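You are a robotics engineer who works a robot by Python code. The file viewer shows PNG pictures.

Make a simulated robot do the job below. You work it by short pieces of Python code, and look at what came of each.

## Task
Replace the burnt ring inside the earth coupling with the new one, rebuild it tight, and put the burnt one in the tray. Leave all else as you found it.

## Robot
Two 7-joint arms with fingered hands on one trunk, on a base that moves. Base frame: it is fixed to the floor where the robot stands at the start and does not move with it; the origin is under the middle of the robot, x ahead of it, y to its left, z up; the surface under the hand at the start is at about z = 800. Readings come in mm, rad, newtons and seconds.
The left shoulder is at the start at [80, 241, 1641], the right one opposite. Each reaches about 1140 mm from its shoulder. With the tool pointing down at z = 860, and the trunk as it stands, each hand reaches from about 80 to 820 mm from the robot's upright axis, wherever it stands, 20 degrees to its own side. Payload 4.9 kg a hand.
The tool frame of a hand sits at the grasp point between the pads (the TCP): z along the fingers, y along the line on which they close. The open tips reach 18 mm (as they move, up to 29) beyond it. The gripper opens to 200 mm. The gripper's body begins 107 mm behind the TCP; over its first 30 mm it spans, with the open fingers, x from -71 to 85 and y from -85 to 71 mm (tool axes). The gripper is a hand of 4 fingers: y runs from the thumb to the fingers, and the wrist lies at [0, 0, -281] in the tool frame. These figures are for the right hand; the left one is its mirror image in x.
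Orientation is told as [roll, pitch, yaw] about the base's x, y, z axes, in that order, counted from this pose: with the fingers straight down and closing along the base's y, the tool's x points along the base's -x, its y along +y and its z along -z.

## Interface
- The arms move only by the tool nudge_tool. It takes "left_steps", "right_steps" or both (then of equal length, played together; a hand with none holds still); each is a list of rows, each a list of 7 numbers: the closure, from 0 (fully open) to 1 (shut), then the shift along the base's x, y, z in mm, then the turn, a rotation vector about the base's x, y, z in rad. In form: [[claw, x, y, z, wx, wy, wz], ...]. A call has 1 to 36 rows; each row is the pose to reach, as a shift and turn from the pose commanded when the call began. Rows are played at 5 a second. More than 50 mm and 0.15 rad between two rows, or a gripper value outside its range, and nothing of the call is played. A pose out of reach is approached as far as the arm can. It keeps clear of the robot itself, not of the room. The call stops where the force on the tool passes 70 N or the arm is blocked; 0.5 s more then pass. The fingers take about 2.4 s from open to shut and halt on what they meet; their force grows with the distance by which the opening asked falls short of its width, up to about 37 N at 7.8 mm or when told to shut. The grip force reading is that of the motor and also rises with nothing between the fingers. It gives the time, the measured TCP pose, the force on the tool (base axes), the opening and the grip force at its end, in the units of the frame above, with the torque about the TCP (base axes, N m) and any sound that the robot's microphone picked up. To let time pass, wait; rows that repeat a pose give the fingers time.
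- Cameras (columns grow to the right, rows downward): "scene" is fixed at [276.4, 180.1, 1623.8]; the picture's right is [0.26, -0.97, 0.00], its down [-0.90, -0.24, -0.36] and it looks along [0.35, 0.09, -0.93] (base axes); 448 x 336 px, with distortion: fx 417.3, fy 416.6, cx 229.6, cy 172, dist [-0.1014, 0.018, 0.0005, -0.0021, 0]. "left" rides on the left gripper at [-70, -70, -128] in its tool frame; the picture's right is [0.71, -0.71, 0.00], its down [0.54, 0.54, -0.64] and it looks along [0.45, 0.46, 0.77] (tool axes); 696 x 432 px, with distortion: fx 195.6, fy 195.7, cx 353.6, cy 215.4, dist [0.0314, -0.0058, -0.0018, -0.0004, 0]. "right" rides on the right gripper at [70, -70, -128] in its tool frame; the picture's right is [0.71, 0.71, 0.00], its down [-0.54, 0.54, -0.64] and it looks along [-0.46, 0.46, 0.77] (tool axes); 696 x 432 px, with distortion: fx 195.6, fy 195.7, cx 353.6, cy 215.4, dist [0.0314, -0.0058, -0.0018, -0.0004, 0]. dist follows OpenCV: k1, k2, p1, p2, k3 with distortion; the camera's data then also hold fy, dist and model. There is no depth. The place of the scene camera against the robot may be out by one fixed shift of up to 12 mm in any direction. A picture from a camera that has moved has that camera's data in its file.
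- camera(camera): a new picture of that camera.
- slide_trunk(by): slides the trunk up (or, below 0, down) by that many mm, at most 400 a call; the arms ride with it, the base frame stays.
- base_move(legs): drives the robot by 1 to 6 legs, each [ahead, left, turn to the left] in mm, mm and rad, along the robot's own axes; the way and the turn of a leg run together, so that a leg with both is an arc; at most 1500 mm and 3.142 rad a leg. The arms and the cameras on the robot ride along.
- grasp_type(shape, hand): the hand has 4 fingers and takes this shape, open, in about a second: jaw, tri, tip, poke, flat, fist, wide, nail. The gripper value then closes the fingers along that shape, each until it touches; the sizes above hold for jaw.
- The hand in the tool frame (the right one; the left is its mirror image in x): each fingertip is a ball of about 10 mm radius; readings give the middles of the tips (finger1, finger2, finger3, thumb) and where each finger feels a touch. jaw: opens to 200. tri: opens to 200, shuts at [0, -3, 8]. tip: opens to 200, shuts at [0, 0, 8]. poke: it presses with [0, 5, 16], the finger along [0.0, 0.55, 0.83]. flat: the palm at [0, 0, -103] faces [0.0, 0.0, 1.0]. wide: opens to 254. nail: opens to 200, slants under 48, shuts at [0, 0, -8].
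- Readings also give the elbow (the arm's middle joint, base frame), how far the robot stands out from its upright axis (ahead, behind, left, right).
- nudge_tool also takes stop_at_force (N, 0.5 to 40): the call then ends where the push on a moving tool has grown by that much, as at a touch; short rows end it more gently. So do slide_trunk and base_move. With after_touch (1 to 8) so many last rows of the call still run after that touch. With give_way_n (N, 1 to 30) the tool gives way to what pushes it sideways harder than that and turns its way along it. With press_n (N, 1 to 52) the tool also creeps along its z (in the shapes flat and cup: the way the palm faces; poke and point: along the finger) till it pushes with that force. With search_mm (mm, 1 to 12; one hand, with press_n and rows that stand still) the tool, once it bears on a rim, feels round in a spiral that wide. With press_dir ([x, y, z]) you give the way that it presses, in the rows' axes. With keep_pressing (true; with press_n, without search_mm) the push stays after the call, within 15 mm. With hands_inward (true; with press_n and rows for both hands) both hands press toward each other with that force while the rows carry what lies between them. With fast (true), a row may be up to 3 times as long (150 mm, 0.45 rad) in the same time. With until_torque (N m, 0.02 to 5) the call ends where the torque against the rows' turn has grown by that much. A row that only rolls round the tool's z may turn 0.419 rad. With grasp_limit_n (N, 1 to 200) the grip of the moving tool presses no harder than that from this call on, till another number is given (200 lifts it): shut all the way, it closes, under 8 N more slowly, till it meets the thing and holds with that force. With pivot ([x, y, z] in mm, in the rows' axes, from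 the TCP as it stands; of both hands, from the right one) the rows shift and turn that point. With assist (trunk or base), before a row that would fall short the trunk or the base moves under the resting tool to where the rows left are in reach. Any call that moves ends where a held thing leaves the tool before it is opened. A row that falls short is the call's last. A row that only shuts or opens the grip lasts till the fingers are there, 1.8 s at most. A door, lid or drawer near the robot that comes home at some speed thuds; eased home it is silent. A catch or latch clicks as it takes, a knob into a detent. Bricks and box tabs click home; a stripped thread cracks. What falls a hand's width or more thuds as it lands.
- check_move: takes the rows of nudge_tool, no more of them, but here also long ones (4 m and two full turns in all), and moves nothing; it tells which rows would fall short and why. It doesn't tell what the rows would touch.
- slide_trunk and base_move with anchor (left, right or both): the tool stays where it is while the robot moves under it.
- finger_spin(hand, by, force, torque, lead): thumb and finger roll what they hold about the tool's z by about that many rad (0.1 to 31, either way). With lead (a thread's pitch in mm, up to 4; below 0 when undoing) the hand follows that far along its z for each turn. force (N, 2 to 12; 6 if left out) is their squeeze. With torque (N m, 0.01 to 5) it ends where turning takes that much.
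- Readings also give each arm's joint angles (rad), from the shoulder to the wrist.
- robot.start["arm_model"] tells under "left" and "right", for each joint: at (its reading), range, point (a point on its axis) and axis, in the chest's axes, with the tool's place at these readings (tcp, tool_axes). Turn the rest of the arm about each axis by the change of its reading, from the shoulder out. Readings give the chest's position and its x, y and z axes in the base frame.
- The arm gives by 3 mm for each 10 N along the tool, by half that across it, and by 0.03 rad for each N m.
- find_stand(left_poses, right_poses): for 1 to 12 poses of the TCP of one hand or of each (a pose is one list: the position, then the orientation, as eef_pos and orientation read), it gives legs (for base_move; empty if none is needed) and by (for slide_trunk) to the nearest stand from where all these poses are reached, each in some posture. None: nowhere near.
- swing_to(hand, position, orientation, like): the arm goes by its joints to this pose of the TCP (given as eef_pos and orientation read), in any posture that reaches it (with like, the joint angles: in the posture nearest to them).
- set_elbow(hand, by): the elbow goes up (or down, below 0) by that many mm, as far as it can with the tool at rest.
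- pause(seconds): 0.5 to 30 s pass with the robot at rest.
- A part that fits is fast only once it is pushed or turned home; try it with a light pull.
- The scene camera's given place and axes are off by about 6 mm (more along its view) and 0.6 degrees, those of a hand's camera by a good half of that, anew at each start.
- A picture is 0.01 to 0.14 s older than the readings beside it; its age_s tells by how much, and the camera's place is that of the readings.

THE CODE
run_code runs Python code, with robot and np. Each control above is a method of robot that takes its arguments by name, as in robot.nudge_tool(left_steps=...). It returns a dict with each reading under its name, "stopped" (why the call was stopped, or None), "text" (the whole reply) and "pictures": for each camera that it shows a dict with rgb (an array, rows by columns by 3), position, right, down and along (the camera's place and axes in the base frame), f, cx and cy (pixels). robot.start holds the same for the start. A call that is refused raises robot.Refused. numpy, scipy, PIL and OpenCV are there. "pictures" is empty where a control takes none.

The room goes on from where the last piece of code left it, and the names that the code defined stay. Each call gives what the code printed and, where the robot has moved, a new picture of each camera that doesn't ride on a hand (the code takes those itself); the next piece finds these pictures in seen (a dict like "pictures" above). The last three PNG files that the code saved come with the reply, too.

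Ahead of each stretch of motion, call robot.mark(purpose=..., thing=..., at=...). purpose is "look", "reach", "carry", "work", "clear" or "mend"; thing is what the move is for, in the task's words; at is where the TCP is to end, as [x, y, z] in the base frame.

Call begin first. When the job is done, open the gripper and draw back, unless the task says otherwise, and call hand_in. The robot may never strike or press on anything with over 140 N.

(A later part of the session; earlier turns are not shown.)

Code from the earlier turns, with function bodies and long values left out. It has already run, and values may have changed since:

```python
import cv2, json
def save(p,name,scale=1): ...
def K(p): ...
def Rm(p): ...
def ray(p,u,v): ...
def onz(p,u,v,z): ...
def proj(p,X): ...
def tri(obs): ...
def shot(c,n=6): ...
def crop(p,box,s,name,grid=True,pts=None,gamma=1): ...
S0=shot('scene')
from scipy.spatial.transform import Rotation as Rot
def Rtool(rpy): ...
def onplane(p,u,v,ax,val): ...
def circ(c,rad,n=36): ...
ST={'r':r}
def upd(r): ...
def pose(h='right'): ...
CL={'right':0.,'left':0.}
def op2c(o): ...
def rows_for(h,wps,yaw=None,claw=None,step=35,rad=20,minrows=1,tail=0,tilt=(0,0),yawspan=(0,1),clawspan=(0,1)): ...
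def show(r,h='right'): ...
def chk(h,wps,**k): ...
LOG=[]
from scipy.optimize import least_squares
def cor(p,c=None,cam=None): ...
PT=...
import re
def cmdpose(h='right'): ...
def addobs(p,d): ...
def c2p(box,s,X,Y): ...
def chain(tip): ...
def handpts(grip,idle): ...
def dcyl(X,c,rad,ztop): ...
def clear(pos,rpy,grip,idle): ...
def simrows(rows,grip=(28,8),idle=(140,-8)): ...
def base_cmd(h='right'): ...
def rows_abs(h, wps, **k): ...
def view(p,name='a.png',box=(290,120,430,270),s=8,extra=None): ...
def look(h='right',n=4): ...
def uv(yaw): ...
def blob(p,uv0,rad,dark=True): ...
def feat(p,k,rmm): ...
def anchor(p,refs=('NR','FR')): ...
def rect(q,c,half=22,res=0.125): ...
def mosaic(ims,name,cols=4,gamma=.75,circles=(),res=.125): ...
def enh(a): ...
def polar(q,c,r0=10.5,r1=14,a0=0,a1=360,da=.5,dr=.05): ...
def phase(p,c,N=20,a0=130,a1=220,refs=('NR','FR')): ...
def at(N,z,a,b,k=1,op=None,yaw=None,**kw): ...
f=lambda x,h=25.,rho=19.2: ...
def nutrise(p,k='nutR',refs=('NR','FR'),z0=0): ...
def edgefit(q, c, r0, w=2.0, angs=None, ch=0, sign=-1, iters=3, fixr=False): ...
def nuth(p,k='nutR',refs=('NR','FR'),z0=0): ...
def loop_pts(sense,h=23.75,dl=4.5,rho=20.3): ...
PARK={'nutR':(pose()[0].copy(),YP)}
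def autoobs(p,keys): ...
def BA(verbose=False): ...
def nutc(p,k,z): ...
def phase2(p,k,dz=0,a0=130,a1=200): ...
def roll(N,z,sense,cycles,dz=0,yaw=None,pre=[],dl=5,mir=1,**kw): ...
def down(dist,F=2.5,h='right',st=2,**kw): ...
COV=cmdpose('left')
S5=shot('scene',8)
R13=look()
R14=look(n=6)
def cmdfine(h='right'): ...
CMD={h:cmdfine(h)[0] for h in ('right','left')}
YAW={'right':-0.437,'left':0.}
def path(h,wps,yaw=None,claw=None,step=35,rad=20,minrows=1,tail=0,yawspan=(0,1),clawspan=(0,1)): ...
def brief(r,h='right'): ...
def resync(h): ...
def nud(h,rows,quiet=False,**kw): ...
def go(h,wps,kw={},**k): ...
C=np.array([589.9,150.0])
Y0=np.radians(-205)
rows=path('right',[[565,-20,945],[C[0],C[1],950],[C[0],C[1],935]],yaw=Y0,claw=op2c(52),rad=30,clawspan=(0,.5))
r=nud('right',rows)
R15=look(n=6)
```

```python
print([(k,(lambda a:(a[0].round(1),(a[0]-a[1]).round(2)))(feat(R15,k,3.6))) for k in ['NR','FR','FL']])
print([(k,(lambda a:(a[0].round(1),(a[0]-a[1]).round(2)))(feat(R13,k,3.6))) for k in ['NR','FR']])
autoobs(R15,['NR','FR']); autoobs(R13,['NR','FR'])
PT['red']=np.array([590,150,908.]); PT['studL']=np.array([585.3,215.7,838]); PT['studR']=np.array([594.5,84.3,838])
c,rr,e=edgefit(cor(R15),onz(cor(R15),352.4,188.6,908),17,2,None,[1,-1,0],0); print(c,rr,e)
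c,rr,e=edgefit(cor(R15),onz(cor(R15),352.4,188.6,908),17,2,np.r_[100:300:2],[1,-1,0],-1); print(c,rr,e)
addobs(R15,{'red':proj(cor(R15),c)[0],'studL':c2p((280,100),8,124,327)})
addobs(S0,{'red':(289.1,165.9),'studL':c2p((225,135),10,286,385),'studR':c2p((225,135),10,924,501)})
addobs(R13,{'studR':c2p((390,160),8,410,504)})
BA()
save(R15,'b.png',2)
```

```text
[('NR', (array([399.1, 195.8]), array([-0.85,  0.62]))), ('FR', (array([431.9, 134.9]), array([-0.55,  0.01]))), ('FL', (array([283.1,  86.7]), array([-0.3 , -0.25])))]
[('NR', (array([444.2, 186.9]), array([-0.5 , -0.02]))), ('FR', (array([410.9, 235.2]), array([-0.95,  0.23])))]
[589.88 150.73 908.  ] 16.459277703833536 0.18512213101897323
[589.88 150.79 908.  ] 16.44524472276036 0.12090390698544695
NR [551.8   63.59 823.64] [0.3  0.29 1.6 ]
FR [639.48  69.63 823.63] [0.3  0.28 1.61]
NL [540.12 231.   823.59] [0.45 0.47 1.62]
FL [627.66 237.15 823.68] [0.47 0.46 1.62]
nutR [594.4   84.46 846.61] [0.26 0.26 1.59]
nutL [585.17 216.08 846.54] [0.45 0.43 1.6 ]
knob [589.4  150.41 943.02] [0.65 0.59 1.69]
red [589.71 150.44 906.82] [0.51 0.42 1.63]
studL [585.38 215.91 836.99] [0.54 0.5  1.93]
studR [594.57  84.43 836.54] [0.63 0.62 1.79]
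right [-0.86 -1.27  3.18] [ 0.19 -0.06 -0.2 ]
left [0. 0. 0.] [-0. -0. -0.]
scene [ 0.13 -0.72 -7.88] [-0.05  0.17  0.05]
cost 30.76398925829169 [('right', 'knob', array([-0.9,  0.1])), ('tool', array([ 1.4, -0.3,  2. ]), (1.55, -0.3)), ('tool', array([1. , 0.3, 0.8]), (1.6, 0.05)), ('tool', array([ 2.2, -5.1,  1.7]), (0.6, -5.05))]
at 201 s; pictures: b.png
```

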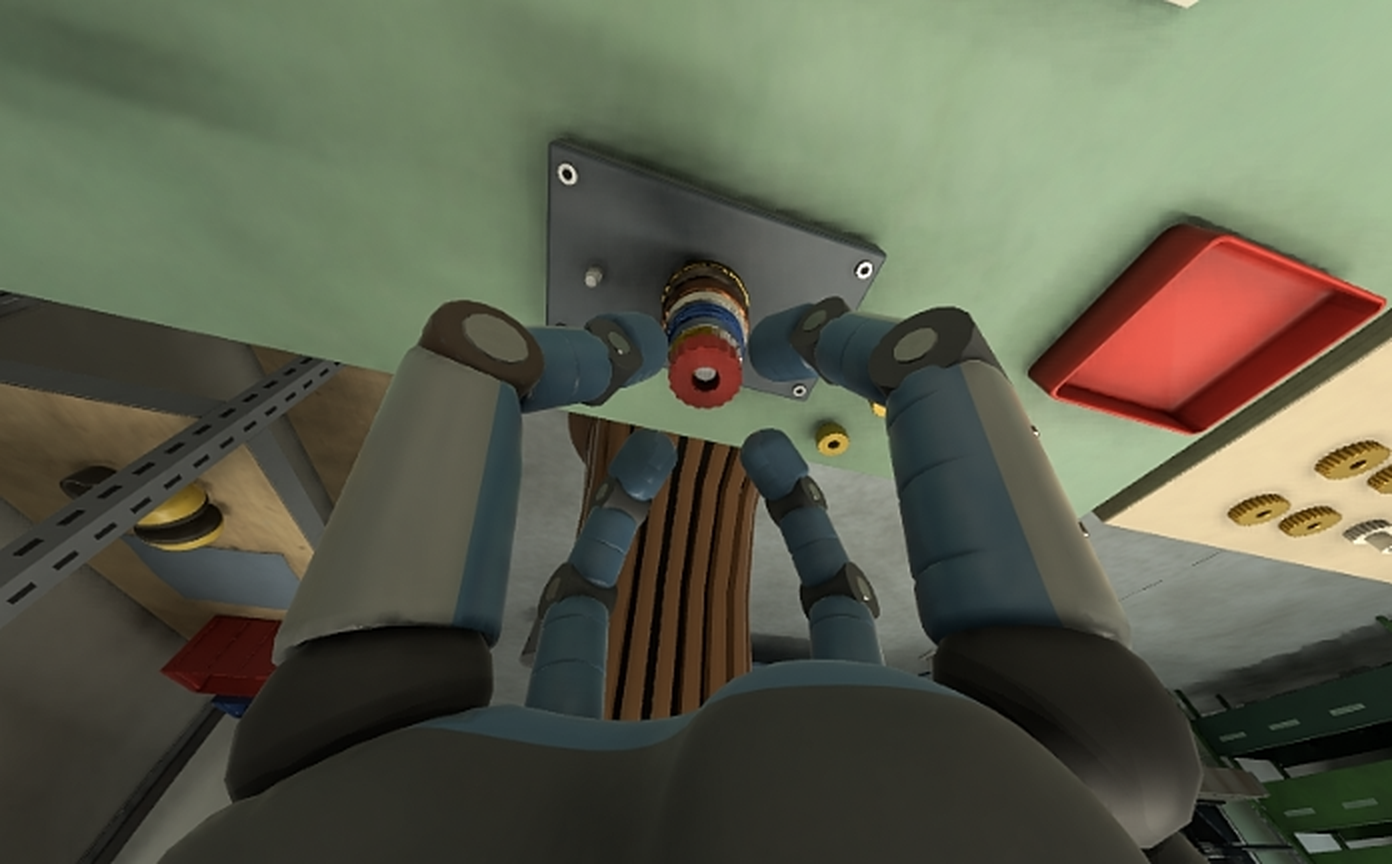

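```python
C=np.array([589.75,150.35])
def near_line(p,uv_):
    # the (r,z) line on the camera's side of the post that a pixel's ray follows
    q=anchor(p,('NR','FR')); d=ray(q,*uv_); o=q['position']; out=[]
    for rr in (16,20,24):
        a=d[0]**2+d[1]**2;b=2*(d[:2]@(o[:2]-C));c=((o[:2]-C)**2).sum()-rr*rr
        t=(-b-np.sqrt(b*b-4*a*c))/(2*a); out.append(round(float(o[2]+t*d[2]),1))
    return out
for nm,y in [('brass bot',241),('brass top',258),('burnt top',305),('orange top',358),('white bot',365),('white top',397),('blue top',462),('silver bot',468),('silver top',498),('red bot',532),('red top',589)]:
    print(nm,near_line(R15,c2p((280,100),8,583,y)))
for nm,xy in [('brass bot',(690,438)),('brass top',(702,472)),('burnt top',(740,540)),('orange top',(783,612)),('white top',(815,660)),('blue top',(850,735)),('silver bot',(860,757))]:
    print(nm,near_line(R13,c2p((390,160),8,*xy)))
```

```text
brass bot [792.5, 805.6, 818.6]
brass top [800.7, 813.4, 826.0]
burnt top [821.5, 833.1, 844.7]
orange top [842.0, 852.6, 863.2]
white bot [844.6, 855.0, 865.5]
white top [855.5, 865.4, 875.3]
blue top [875.3, 884.3, 893.2]
silver bot [877.0, 885.9, 894.7]
silver top [885.1, 893.6, 902.1]
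red bot [893.7, 901.8, 909.8]
red top [906.8, 914.2, 921.6]
brass bot [815.7, 819.3, 822.8]
brass top [823.9, 827.3, 830.6]
burnt top [840.1, 843.2, 846.2]
orange top [855.8, 858.6, 861.4]
white top [865.8, 868.4, 871.0]
blue top [879.2, 881.6, 884.0]
silver bot [882.9, 885.3, 887.6]
at 201 s; pictures: none, as the robot has not moved
```

```python
r=go('right',[[C[0],C[1],908.5]],claw=op2c(44),step=12)
RED0=look(n=4)
robot.mark(purpose="work",thing="red nut of the coupling",at=[590,150,909])
r=nud('right',[[op2c(20),0,0,0,0,0,0]]*2,grasp_limit_n=22)
for a in (.04,.06):
    r=nud('right',[[CL['right'],0,0,0,0,0,a]])
def turn(yaw,dz=0,mx=.36,**kw):
    dy=yaw-YAW['right']; n_=int(np.ceil(abs(dy)/mx))+1
    w=np.ones(n_); 
    if n_>2: w[0]=w[-1]=.5
    f_=np.cumsum(w)/w.sum()
    return nud('right',[[CL['right'],0,0,dz*x,0,0,dy*x] for x in f_],**kw)
Y1=np.radians(125)
r=turn(Y1,until_torque=0.6)
p=look(); crop(p,(280,100,430,250),8,'a.png',gamma=.8)
```

```text
t 202.5 |  | pos [589.9, 150.2, 907.8] cmd [589.75 150.35 908.5 ] ori [0.009, -0.003, 2.71] F [-0.1, 0.7, 0.0]  M [0.05, 0.0, 0.01] open 44.7 ff 0.1
t 203.8 |  | pos [590.0, 150.3, 906.4] cmd [589.75 150.35 908.5 ] ori [0.009, -0.003, 2.709] F [-2.2, 0.6, -0.2] [-0.97, 0.31, 0.15] M [0.01, 0.04, 0.07] open 32.0 ff 22.2
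    touch [[16.6, -1.2, 6.9], [-0.2, 17.4, 7.1], [-16.7, -0.1, 7.1], [1.6, -17.6, 7.4]]
t 204.3 |  | pos [590.2, 150.1, 906.4] cmd [589.75 150.35 908.5 ] ori [0.003, -0.005, 2.74] F [-1.5, 0.1, 0.2]  M [-0.03, 0.06, -0.01] open 31.9 ff 22.1
    touch [[15.4, 0.2, 6.4], [-1.0, 16.9, 6.7], [-17.2, 0.7, 6.7], [1.4, -17.4, 6.4]]
t 205.0 |  | pos [591.9, 149.4, 906.4] cmd [589.75 150.35 908.5 ] ori [0.006, -0.005, 2.8] F [-0.8, -1.0, 0.8]  M [-0.04, 0.05, -0.18] open 31.9 ff 21.8
    touch [[16.4, 0.6, 7.8], [-2.2, 16.0, 7.5], [-17.2, 0.4, 7.0], [1.6, -16.2, 7.0]]
t 208.8 |  | pos [589.5, 151.8, 909.6] cmd [589.75 150.35 908.5 ] ori [0.008, -0.003, 2.184] F [-1.1, -0.9, -0.1]  M [-0.07, -0.05, -0.05] open 31.8 ff 21.8
    touch [[16.5, -2.7, 7.7], [0.7, 16.3, 6.5], [-15.6, 0.7, 6.9], [1.5, -16.4, 7.0]]
at 209 s; pictures: scene, a.png
```

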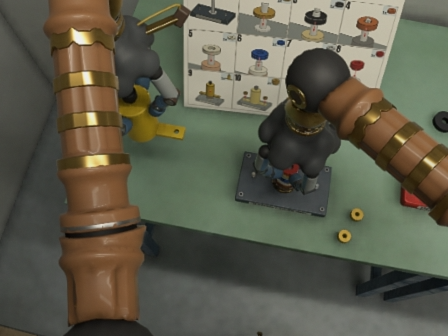

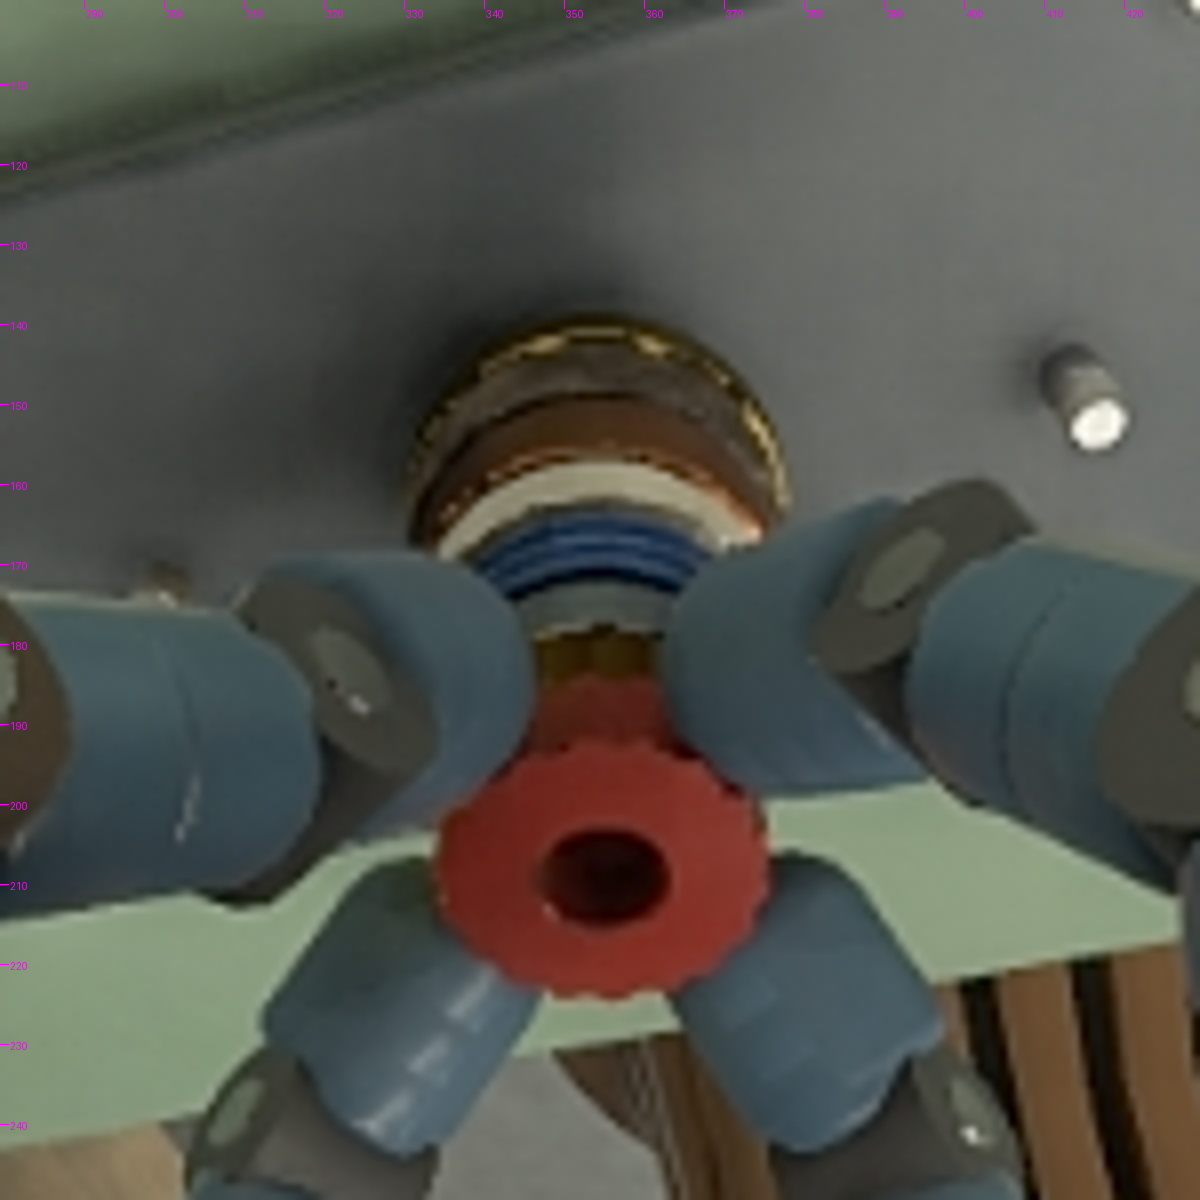

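```python
def atpose(p,pos=None):
    # the picture's camera, with the noisy position reading replaced
    q=cor(p); 
    if pos is not None: q['position']=q['position']-p['tcp']+pos
    return q
def look(h='right',n=4):
    p=shot(h,n); p['tcp'],p['ori']=pose(h); p['tips']=np.array(ST['r'][h+'_fingertips']); p['cam']=h; p['cmd']=CMD[h].copy(); LOG.append(p); return p
def redz(p,z0):
    vis=[k for k in ['NR','FR','NL','FL'] if 20<proj(cor(p),PT[k])[0][1]<150 and 200<proj(cor(p),PT[k])[0][0]<500]
    q=anchor(p,vis) if vis else cor(p)
    c,rr,e=edgefit(q,[C[0],C[1],z0],6.3,2.5,None,0,1)
    d=c-q['position']; t=((C-q['position'][:2])@d[:2])/(d[:2]@d[:2]); X=q['position']+t*d
    return round(float(X[2]),2),(X[:2]-C).round(2),round(float(rr*t),2),vis
print(redz(R15,907),redz(RED0,907),redz(p,908))
def regrip(z,yaw,op=42,shut=20,**kw):
    nud('right',[[op2c(op),0,0,0,0,0,0]],quiet=True)
    turn(yaw,quiet=True,mx=.41)
    dz=z-CMD['right'][2]
    return nud('right',[[op2c(shut),0,0,dz,0,0,0]]*2,**kw)
Y0=np.radians(-210)
r=regrip(910,Y0)
r=turn(Y1,until_torque=0.6)
p=look(); crop(p,(280,100,430,250),8,'a.png',gamma=.8); print(redz(p,909.5))
```

```text
(909.23, array([ 0.05, -0.13]), 6.01, ['FR', 'FL']) (908.75, array([-0.03,  0.08]), 6.29, ['FR', 'FL']) (909.83, array([-0.08, -0.5 ]), 6.43, ['FR', 'FL'])
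t 215.3 |  | pos [589.4, 151.3, 910.2] cmd [589.75 150.35 910.  ] ori [0.007, -0.003, 2.617] F [-1.0, -1.6, -0.4]  M [-0.02, -0.04, -0.03] open 33.9 ff 15.6
    touch [[15.8, 0.3, 6.4], [0.4, 18.2, 7.0], [-16.8, -0.1, 5.4], [-0.7, -16.0, 5.9]]
t 219.4 |  | pos [590.3, 151.1, 910.1] cmd [589.75 150.35 910.  ] ori [0.004, -0.003, 2.184] F [-2.3, -2.0, 0.2]  M [-0.02, -0.01, -0.05] open 33.2 ff 21.9
    touch [[16.4, 0.0, 6.1], [1.3, 17.7, 7.1], [-17.8, -0.6, 6.4], [-1.8, -15.4, 6.9]]
(911.74, array([0.03, 0.22]), 6.49, ['FR', 'FL'])
at 219 s; pictures: scene, a.png
```

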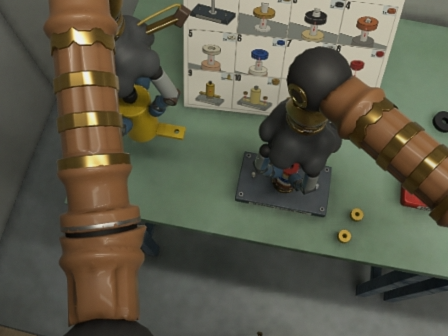

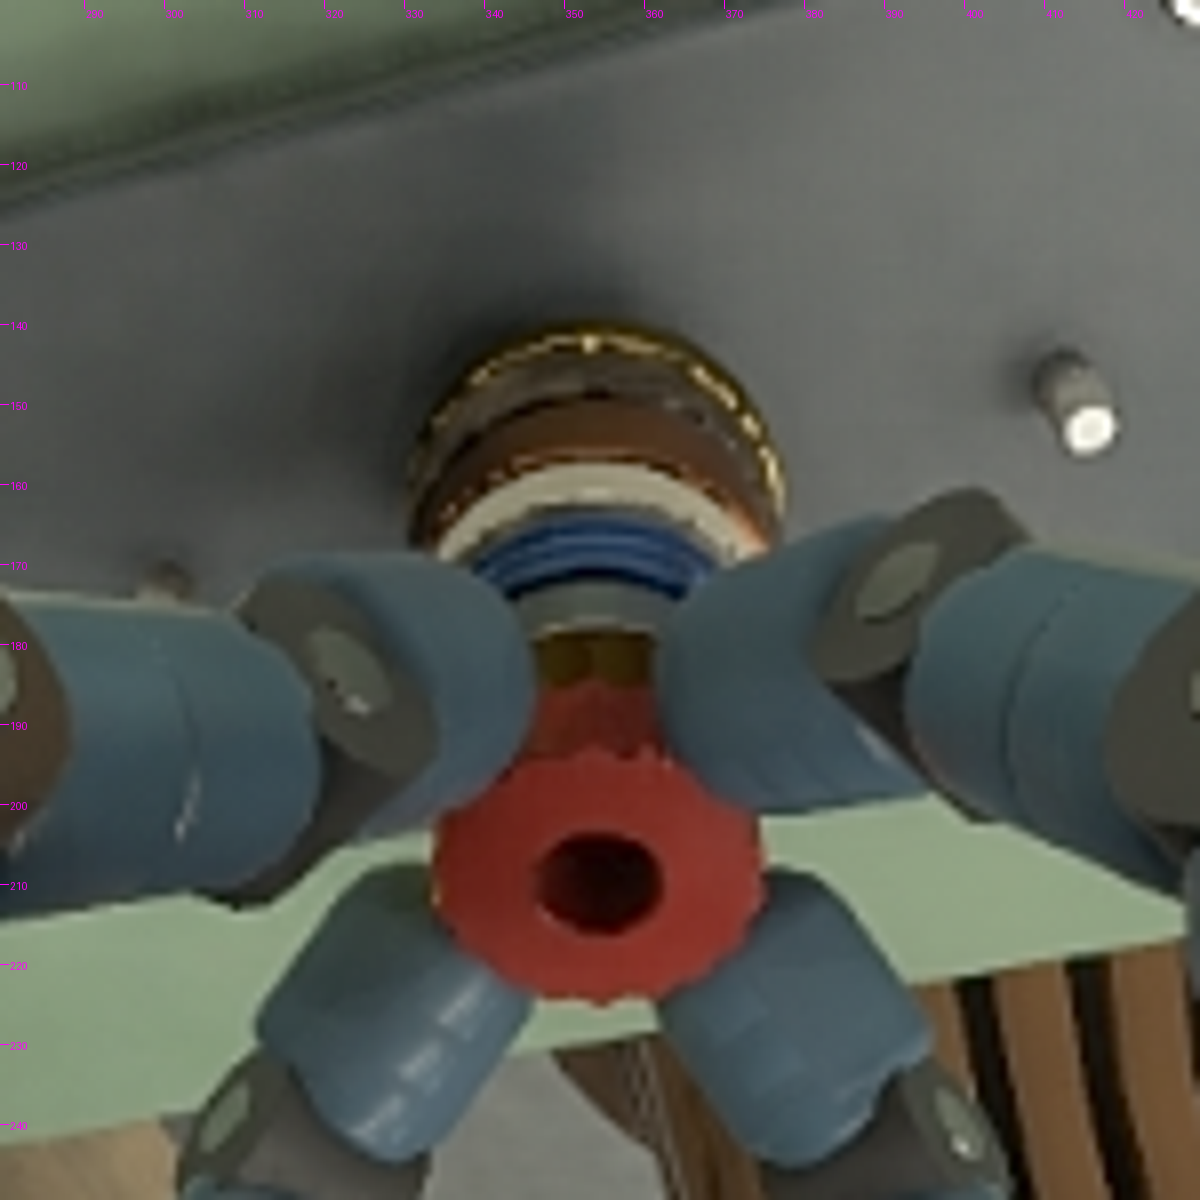

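```python
r=regrip(911.5,Y0)
r=turn(Y1,until_torque=0.6)
p=look(); print(redz(p,913))
def pull(h='right',F=5,zs=(1.5,3,6,10)): return nud(h,[[CL[h],0,0,z,0,0,0] for z in zs],stop_at_force=F)
r=pull()
p=look(); crop(p,(280,100,430,250),8,'a.png',gamma=.8)
```

```text
t 226.1 |  | pos [588.8, 149.4, 911.1] cmd [589.75 150.35 911.5 ] ori [0.01, -0.002, 2.62] F [0.0, 0.1, 0.5]  M [-0.01, -0.01, 0.03] open 34.9 ff 15.3
    touch [[17.1, 0.1, 6.3], [0.0, 15.9, 6.7], [-16.9, -0.9, 6.9], [0.1, -17.6, 7.0]]
t 230.3 |  | pos [588.8, 150.2, 912.0] cmd [589.75 150.35 911.5 ] ori [0.009, -0.001, 2.185] F [-1.9, -2.6, -0.6]  M [-0.06, -0.01, -0.04] open 36.1 ff 21.6
    touch [[17.0, 1.1, 5.6], [-0.3, 15.8, 6.0], [-17.6, -1.3, 5.0], [-1.1, -17.7, 6.0]]
(913.65, array([0.06, 0.4 ]), 6.56, ['FR', 'FL'])
t 231.4 | stopped in row 3 (right hand): the force on the tool changed by as much as was asked; the  | pos [588.7, 150.1, 912.0] cmd [590.28 150.84 911.57] ori [0.009, 0.0, 2.184] F [-2.4, -0.6, -0.3]  M [-0.04, 0.01, 0.01] open 36.1 ff 22.2
    touch [[17.2, 1.1, 6.1], [0.6, 16.0, 6.2], [-16.8, -1.4, 6.2], [-1.4, -17.3, 6.4]]
at 231 s; pictures: scene, a.png
```

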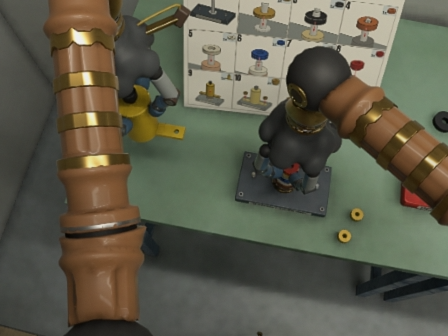

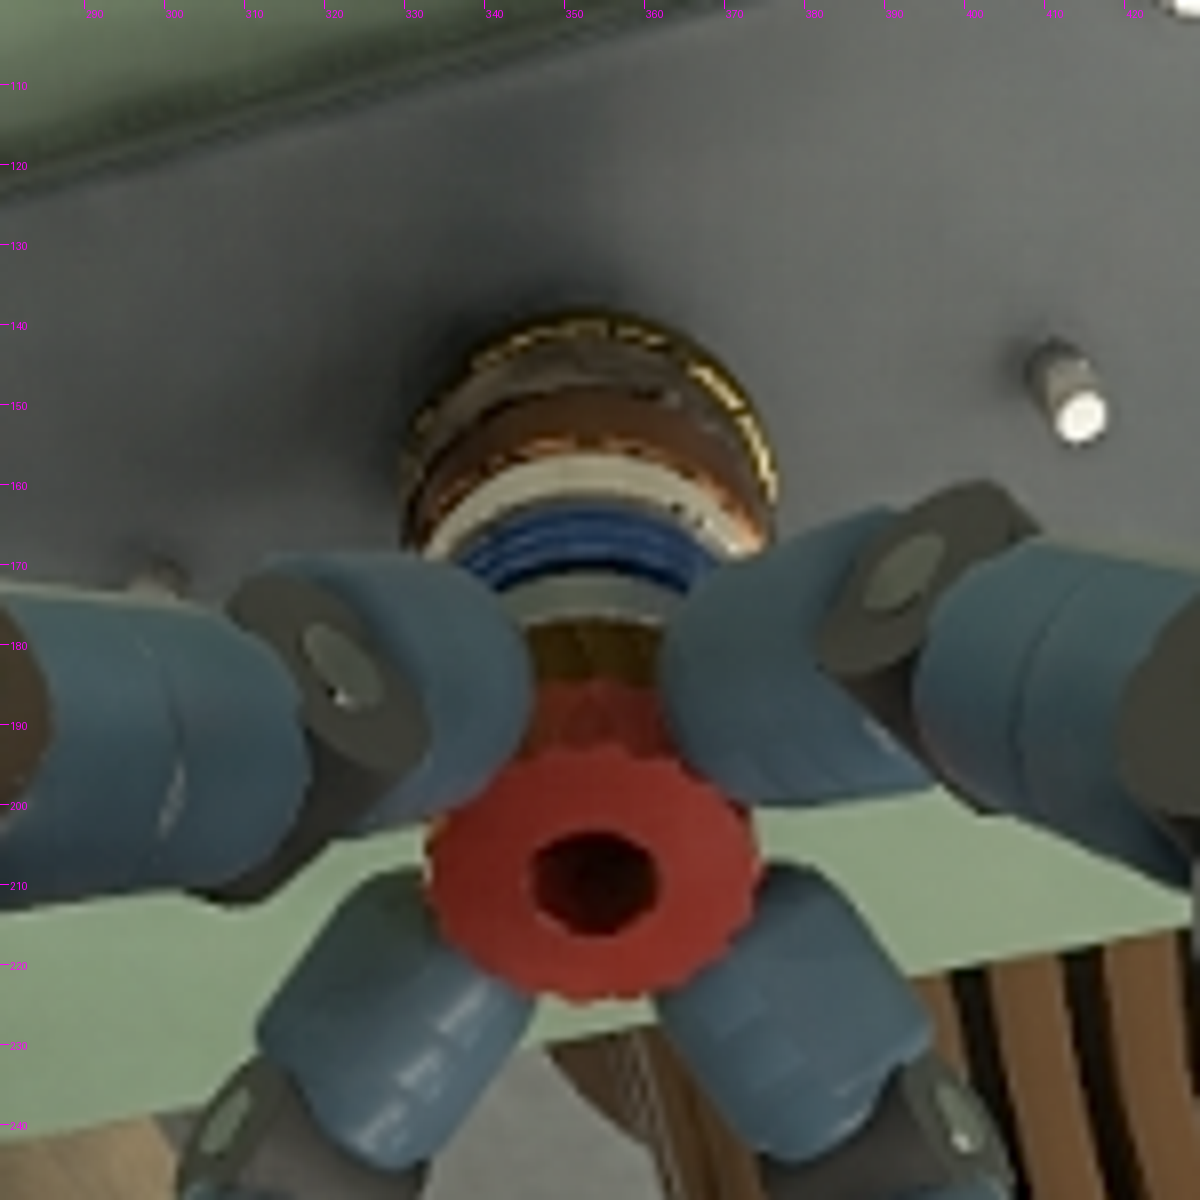

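```python
CMD['right'][:2]=C
def nud(h,rows,quiet=False,**kw):
    r=upd(robot.nudge_tool(**{h+'_steps':rows},**kw)); CL[h]=rows[-1][0]
    free=any(k in kw for k in ('give_way_n','search_mm','assist'))
    if r['stopped'] or free or 'press_n' in kw:
        y0=YAW[h]; y=pose(h)[1][2]; cand=[y+2*np.pi*k for k in range(-2,3)]
        m=re.search(r'row (\d+)',r['stopped'] or ''); exp=y0+rows[min(int(m.group(1)),len(rows))-1][6] if m else y0+rows[-1][6]
        if any(w[6] for w in rows): YAW[h]=min(cand,key=lambda c:abs(c-exp))
        c=cmdfine(h)[0]
        if not free and all(abs(w[1])+abs(w[2])<1e-9 for w in rows) and np.linalg.norm((c-CMD[h])[:2])<1.2: c[:2]=CMD[h][:2]
        CMD[h]=c
    else: CMD[h]=CMD[h]+np.array(rows[-1][1:4]); YAW[h]+=rows[-1][6]
    if not quiet: brief(r,h)
    return r
r=regrip(914,Y0)
r=turn(Y1,until_torque=0.6)
p=look(); print(redz(p,915))
r=pull()
p=look(); crop(p,(280,100,430,250),8,'a.png',gamma=.8)
```

```text
t 237.0 |  | pos [590.2, 150.4, 913.7] cmd [589.75 150.35 914.  ] ori [0.002, -0.004, 2.62] F [0.7, -0.8, -2.9]  M [0.0, -0.02, 0.0] open 33.0 ff 19.4
    touch [[17.3, -2.1, 6.6], [-1.0, 15.9, 5.7], [-16.5, 1.2, 6.0], [0.7, -15.8, 7.0]]
t 241.0 |  | pos [588.3, 150.4, 914.6] cmd [589.75 150.35 914.  ] ori [0.002, 0.002, 2.187] F [-3.3, -0.8, -0.3]  M [-0.03, -0.01, -0.04] open 32.6 ff 22.1
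    touch [[16.7, -1.7, 7.4], [-0.8, 15.6, 6.4], [-16.8, 0.0, 6.2], [1.1, -17.1, 7.9]]
(913.84, array([0.05, 0.3 ]), 6.57, ['FR', 'FL'])
t 242.3 |  | pos [591.1, 150.3, 925.0] cmd [589.75 150.35 924.  ] ori [0.001, 0.002, 2.181] F [1.3, 1.0, -0.4]  M [0.01, 0.03, 0.0] open 32.6 ff 21.9
    touch [[17.0, -1.9, 7.5], [-1.4, 15.7, 6.0], [-16.9, -0.5, 6.0], [1.0, -17.0, 7.0]]
at 242 s; pictures: scene, a.png
```

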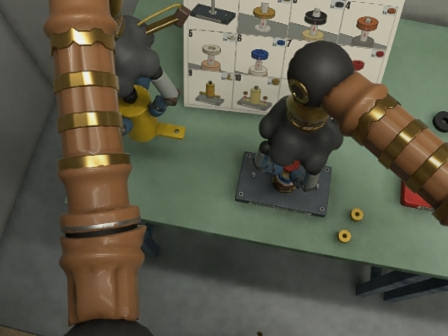

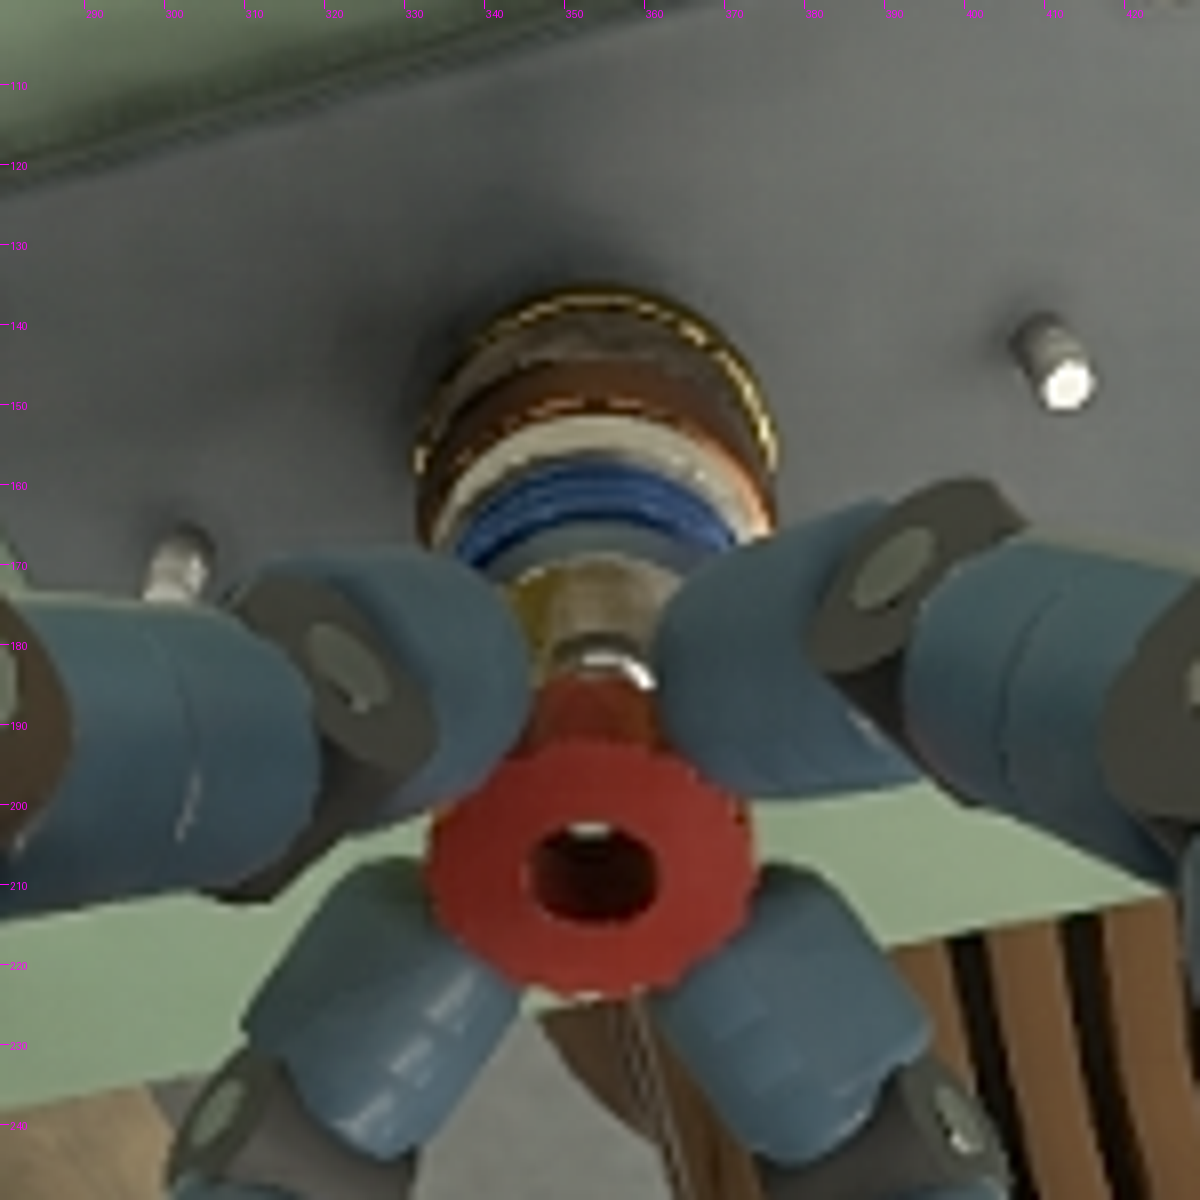

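```python
YW=np.radians(45)
HELD={'red':p}
robot.mark(purpose="carry",thing="red nut of the coupling",at=[632,-18,819])
r=go('right',[[C[0],C[1],942],[632,-18,915],[632,-18,827]],yaw=YW,step=30,rad=25,yawspan=(.1,.9))
r=down(14)
p=look(); crop(p,(280,100,430,250),8,'a.png',gamma=.8)
S6=shot('scene',6); S6['cam']='scene'; crop(S6,(255,145,325,205),14,'b.png',gamma=.8)
save(p,'c.png',2)
```

```text
t 245.1 |  | pos [632.0, -18.0, 828.0] cmd [632. -18. 827.] ori [0.007, -0.003, 0.786] F [-0.4, -0.6, -0.3]  M [-0.01, 0.0, 0.01] open 33.1 ff 21.8
    touch [[15.8, -2.9, 6.7], [-1.3, 16.2, 6.2], [-17.1, -0.3, 5.7], [1.1, -17.5, 6.8]]
t 246.9 | stopped in row 7 (right hand): the force on the tool changed by as much as was asked; the  | pos [631.3, -18.8, 818.8] cmd [632.   -18.   818.51] ori [0.005, -0.004, 0.789] F [0.7, 1.1, 0.4]  M [0.0, -0.05, 0.0] open 33.1 ff 21.8
    touch [[16.1, -1.8, 6.2], [-2.8, 16.1, 6.3], [-18.1, -1.1, 6.5], [1.3, -16.7, 6.9]]
at 247 s; pictures: scene, a.png, b.png, c.png
```

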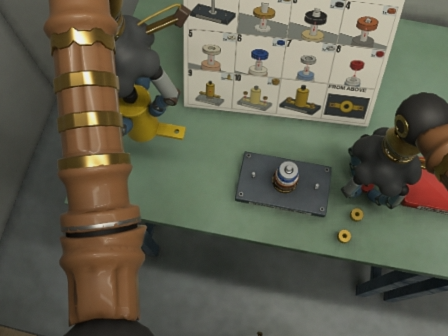

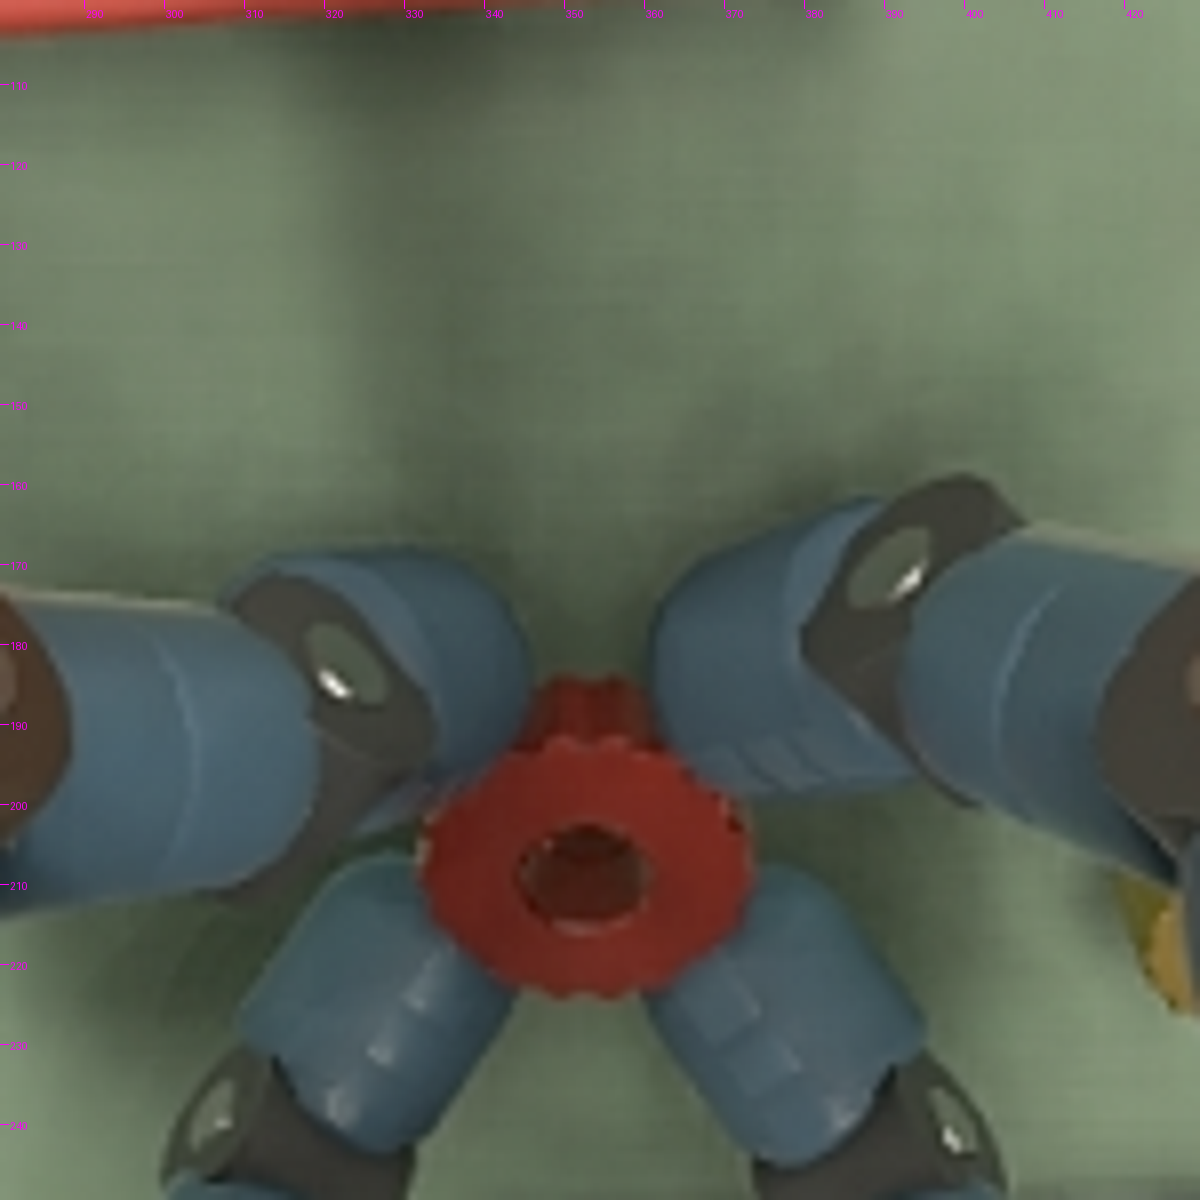

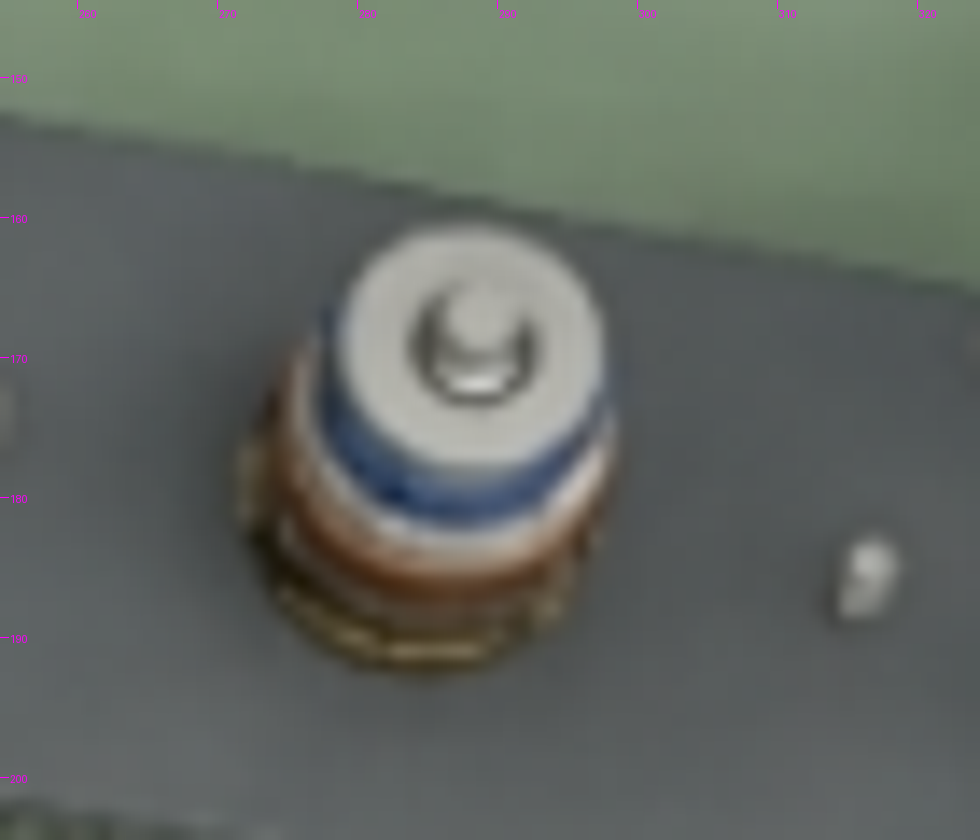

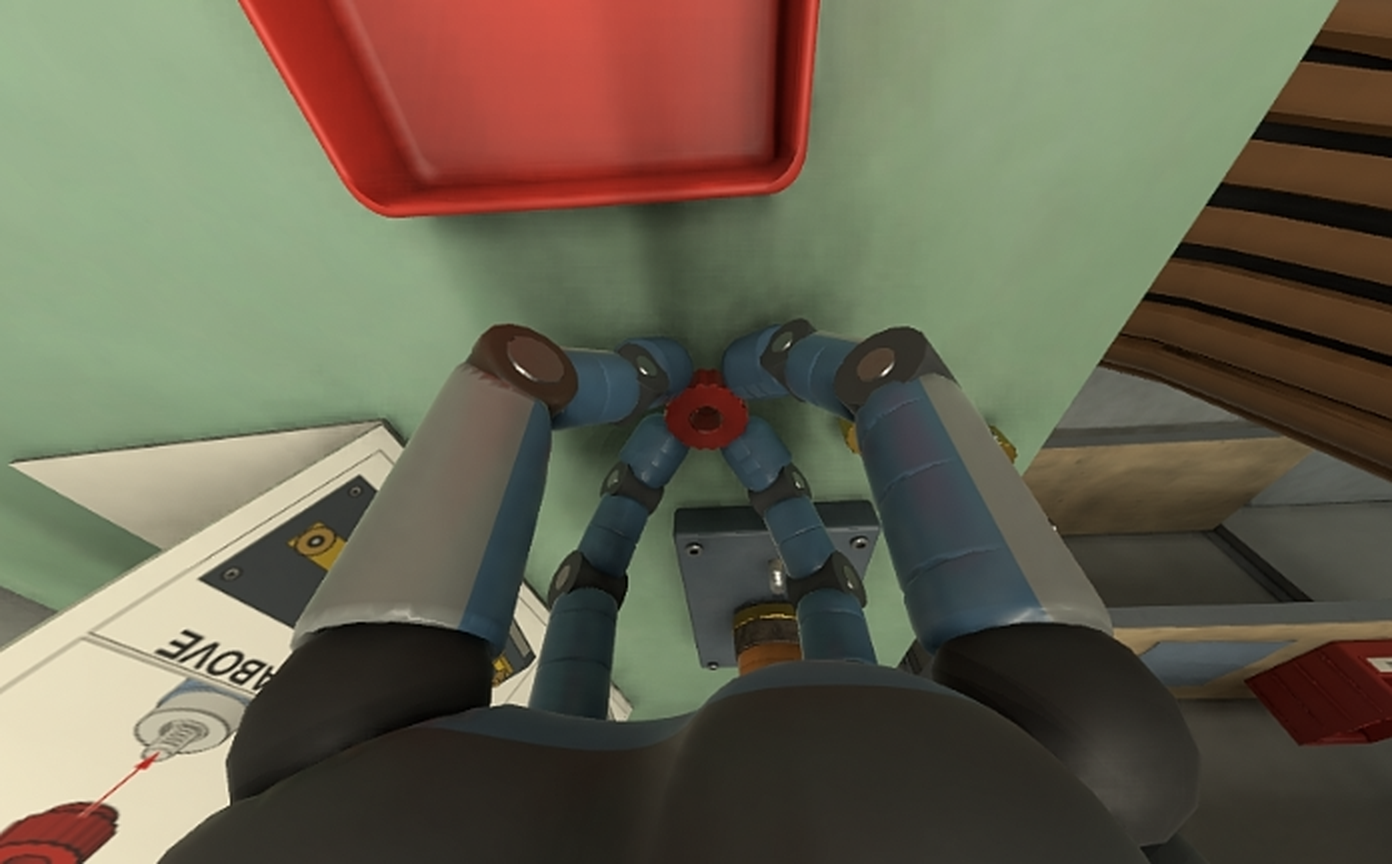

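```python
def release(name,thing,op,to,h='right'):
    PARK[name]=(CMD[h].copy(),YAW[h])
    robot.mark(purpose="clear",thing=thing,at=[float(x) for x in to])
    return nud(h,[[op2c(op),0,0,1.0,0,0,0]]*2,quiet=True)
def topost(thing,z,op):
    robot.mark(purpose="reach",thing=thing,at=[590,150,float(z)])
    c=CMD['right']
    return go('right',[[c[0],c[1],870],[C[0]+(c[0]-C[0])*.4,C[1]+(c[1]-C[1])*.4,940],[C[0],C[1],945],[C[0],C[1],z]],yaw=YW,claw=op2c(op),step=36,rad=30,clawspan=(.3,.8))
release('red','red nut of the coupling',46,[632,-18,860])
r=topost('silver ring of the coupling',915,50)
p=look(n=6); SIL0=p
def stackpts(): return np.vstack([circ([C[0],C[1],z],rr,40) for rr,z in [(26,832),(24.7,846.5),(23.1,861),(21.7,869.5),(19.5,882),(18.3,890)]])
crop(p,(300,120,410,230),10,'a.png',gamma=.8,pts=proj(anchor(p),circ([C[0],C[1],890],18.3,30)))
print([(k,(lambda a:(a[0].round(1),(a[0]-a[1]).round(2)))(feat(p,k,3.6))) for k in ['NR','FR']])
```

```text
t 250.2 |  | pos [591.3, 150.7, 914.2] cmd [589.75 150.35 915.  ] ori [0.006, -0.002, 0.788] F [-0.5, 0.2, 0.9]  M [0.01, -0.03, 0.01] open 47.9 ff 0.2
[('NR', (array([400.8,  61.9]), array([0.3 , 1.28]))), ('FR', (array([298.6,  70.8]), array([0.41, 1.31])))]
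at 250 s; pictures: scene, a.png
```

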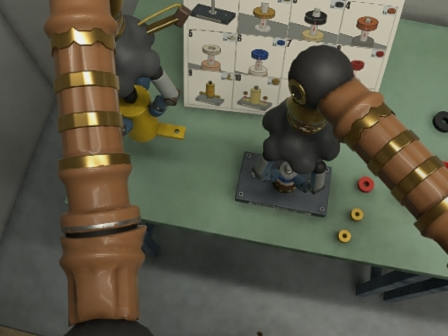

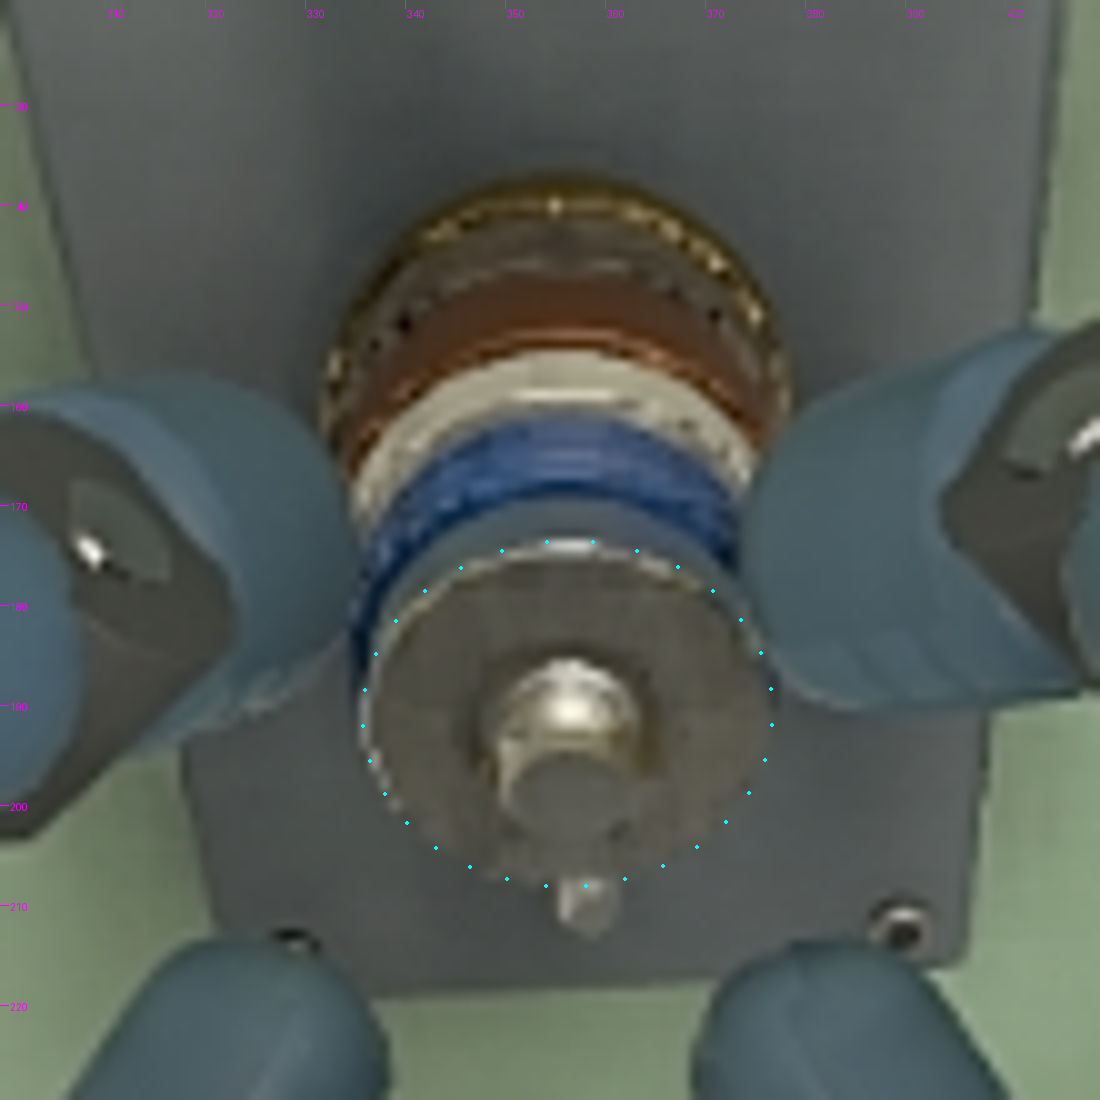

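```python
def truetcp(p,refs=('NR','FR')):
    fs={s:feat(p,s,3.6)[0] for s in refs}; q=cor(p)
    def mk(x):
        q2=dict(q); Rv=Rot.from_rotvec(x[3:]).as_matrix(); q2['position']=p['tcp']+x[:3]+Rv@(q['position']-p['tcp']); q2['right'],q2['down'],q2['along']=Rm(q)@Rv.T; return q2
    s=least_squares(lambda x:np.concatenate([(proj(mk(x),PT[k])[0]-fs[k])/.2 for k in refs]+[x[:3]/.7,x[3:]/.002]),np.zeros(6),x_scale=[1,1,1,.003,.003,.003])
    return p['tcp']+s.x[:3],mk(s.x)
print(truetcp(p)[0],p['tcp'],p['cmd'])
fixrv=-Rot.from_euler('z',YAW['right']).apply([0.0055,-0.002,0])
rows=path('right',[[C[0]-.5,C[1],897.5]],step=8)
for i,w in enumerate(rows): w[4],w[5]=float(fixrv[0]*(i+1)/len(rows)),float(fixrv[1]*(i+1)/len(rows))
r=nud('right',rows)
def grip(op,lim=12,n_=3): return nud('right',[[op2c(op),0,0,0,0,0,0]]*n_,grasp_limit_n=lim)
r=grip(24)
p=look(); print(truetcp(p)[0]); G={'silver':(CMD['right'].copy(),p)}
robot.mark(purpose="carry",thing="silver ring of the coupling",at=[690,-18,818])
r=pull(F=6,zs=(2,5,9,14,19,24))
p=look(); HELD['silver']=p; crop(p,(300,130,410,240),10,'a.png',gamma=.8)
```

```text
[591.58 149.91 913.86] [591.3 150.7 914.2] [589.75 150.35 915.  ]
t 251.1 |  | pos [588.9, 150.8, 897.0] cmd [589.25 150.35 897.5 ] ori [-0.003, 0.005, 0.788] F [-0.7, 0.0, -0.6]  M [0.0, -0.01, 0.07] open 47.9 ff 0.0
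t 252.3 |  | pos [589.0, 150.6, 897.0] cmd [589.25 150.35 897.5 ] ori [-0.003, 0.003, 0.788] F [0.6, 0.0, -0.7] [-0.04, -0.06, -0.14] M [0.0, 0.01, -0.05] open 33.1 ff 12.2
    touch [[18.5, -0.3, 6.8], [-1.3, 17.3, 7.5], [-17.5, -0.8, 6.7], [-0.7, -16.8, 7.5]]
[589.39 148.92 895.97]
t 253.9 |  | pos [589.6, 150.9, 921.1] cmd [589.25 150.35 921.5 ] ori [-0.002, 0.002, 0.786] F [0.2, 0.3, -0.7]  M [-0.02, -0.02, 0.0] open 33.1 ff 11.8
    touch [[17.9, 0.5, 7.4], [-1.5, 18.7, 7.1], [-17.2, -0.6, 6.2], [0.4, -16.8, 6.5]]
at 254 s; pictures: scene, a.png
```

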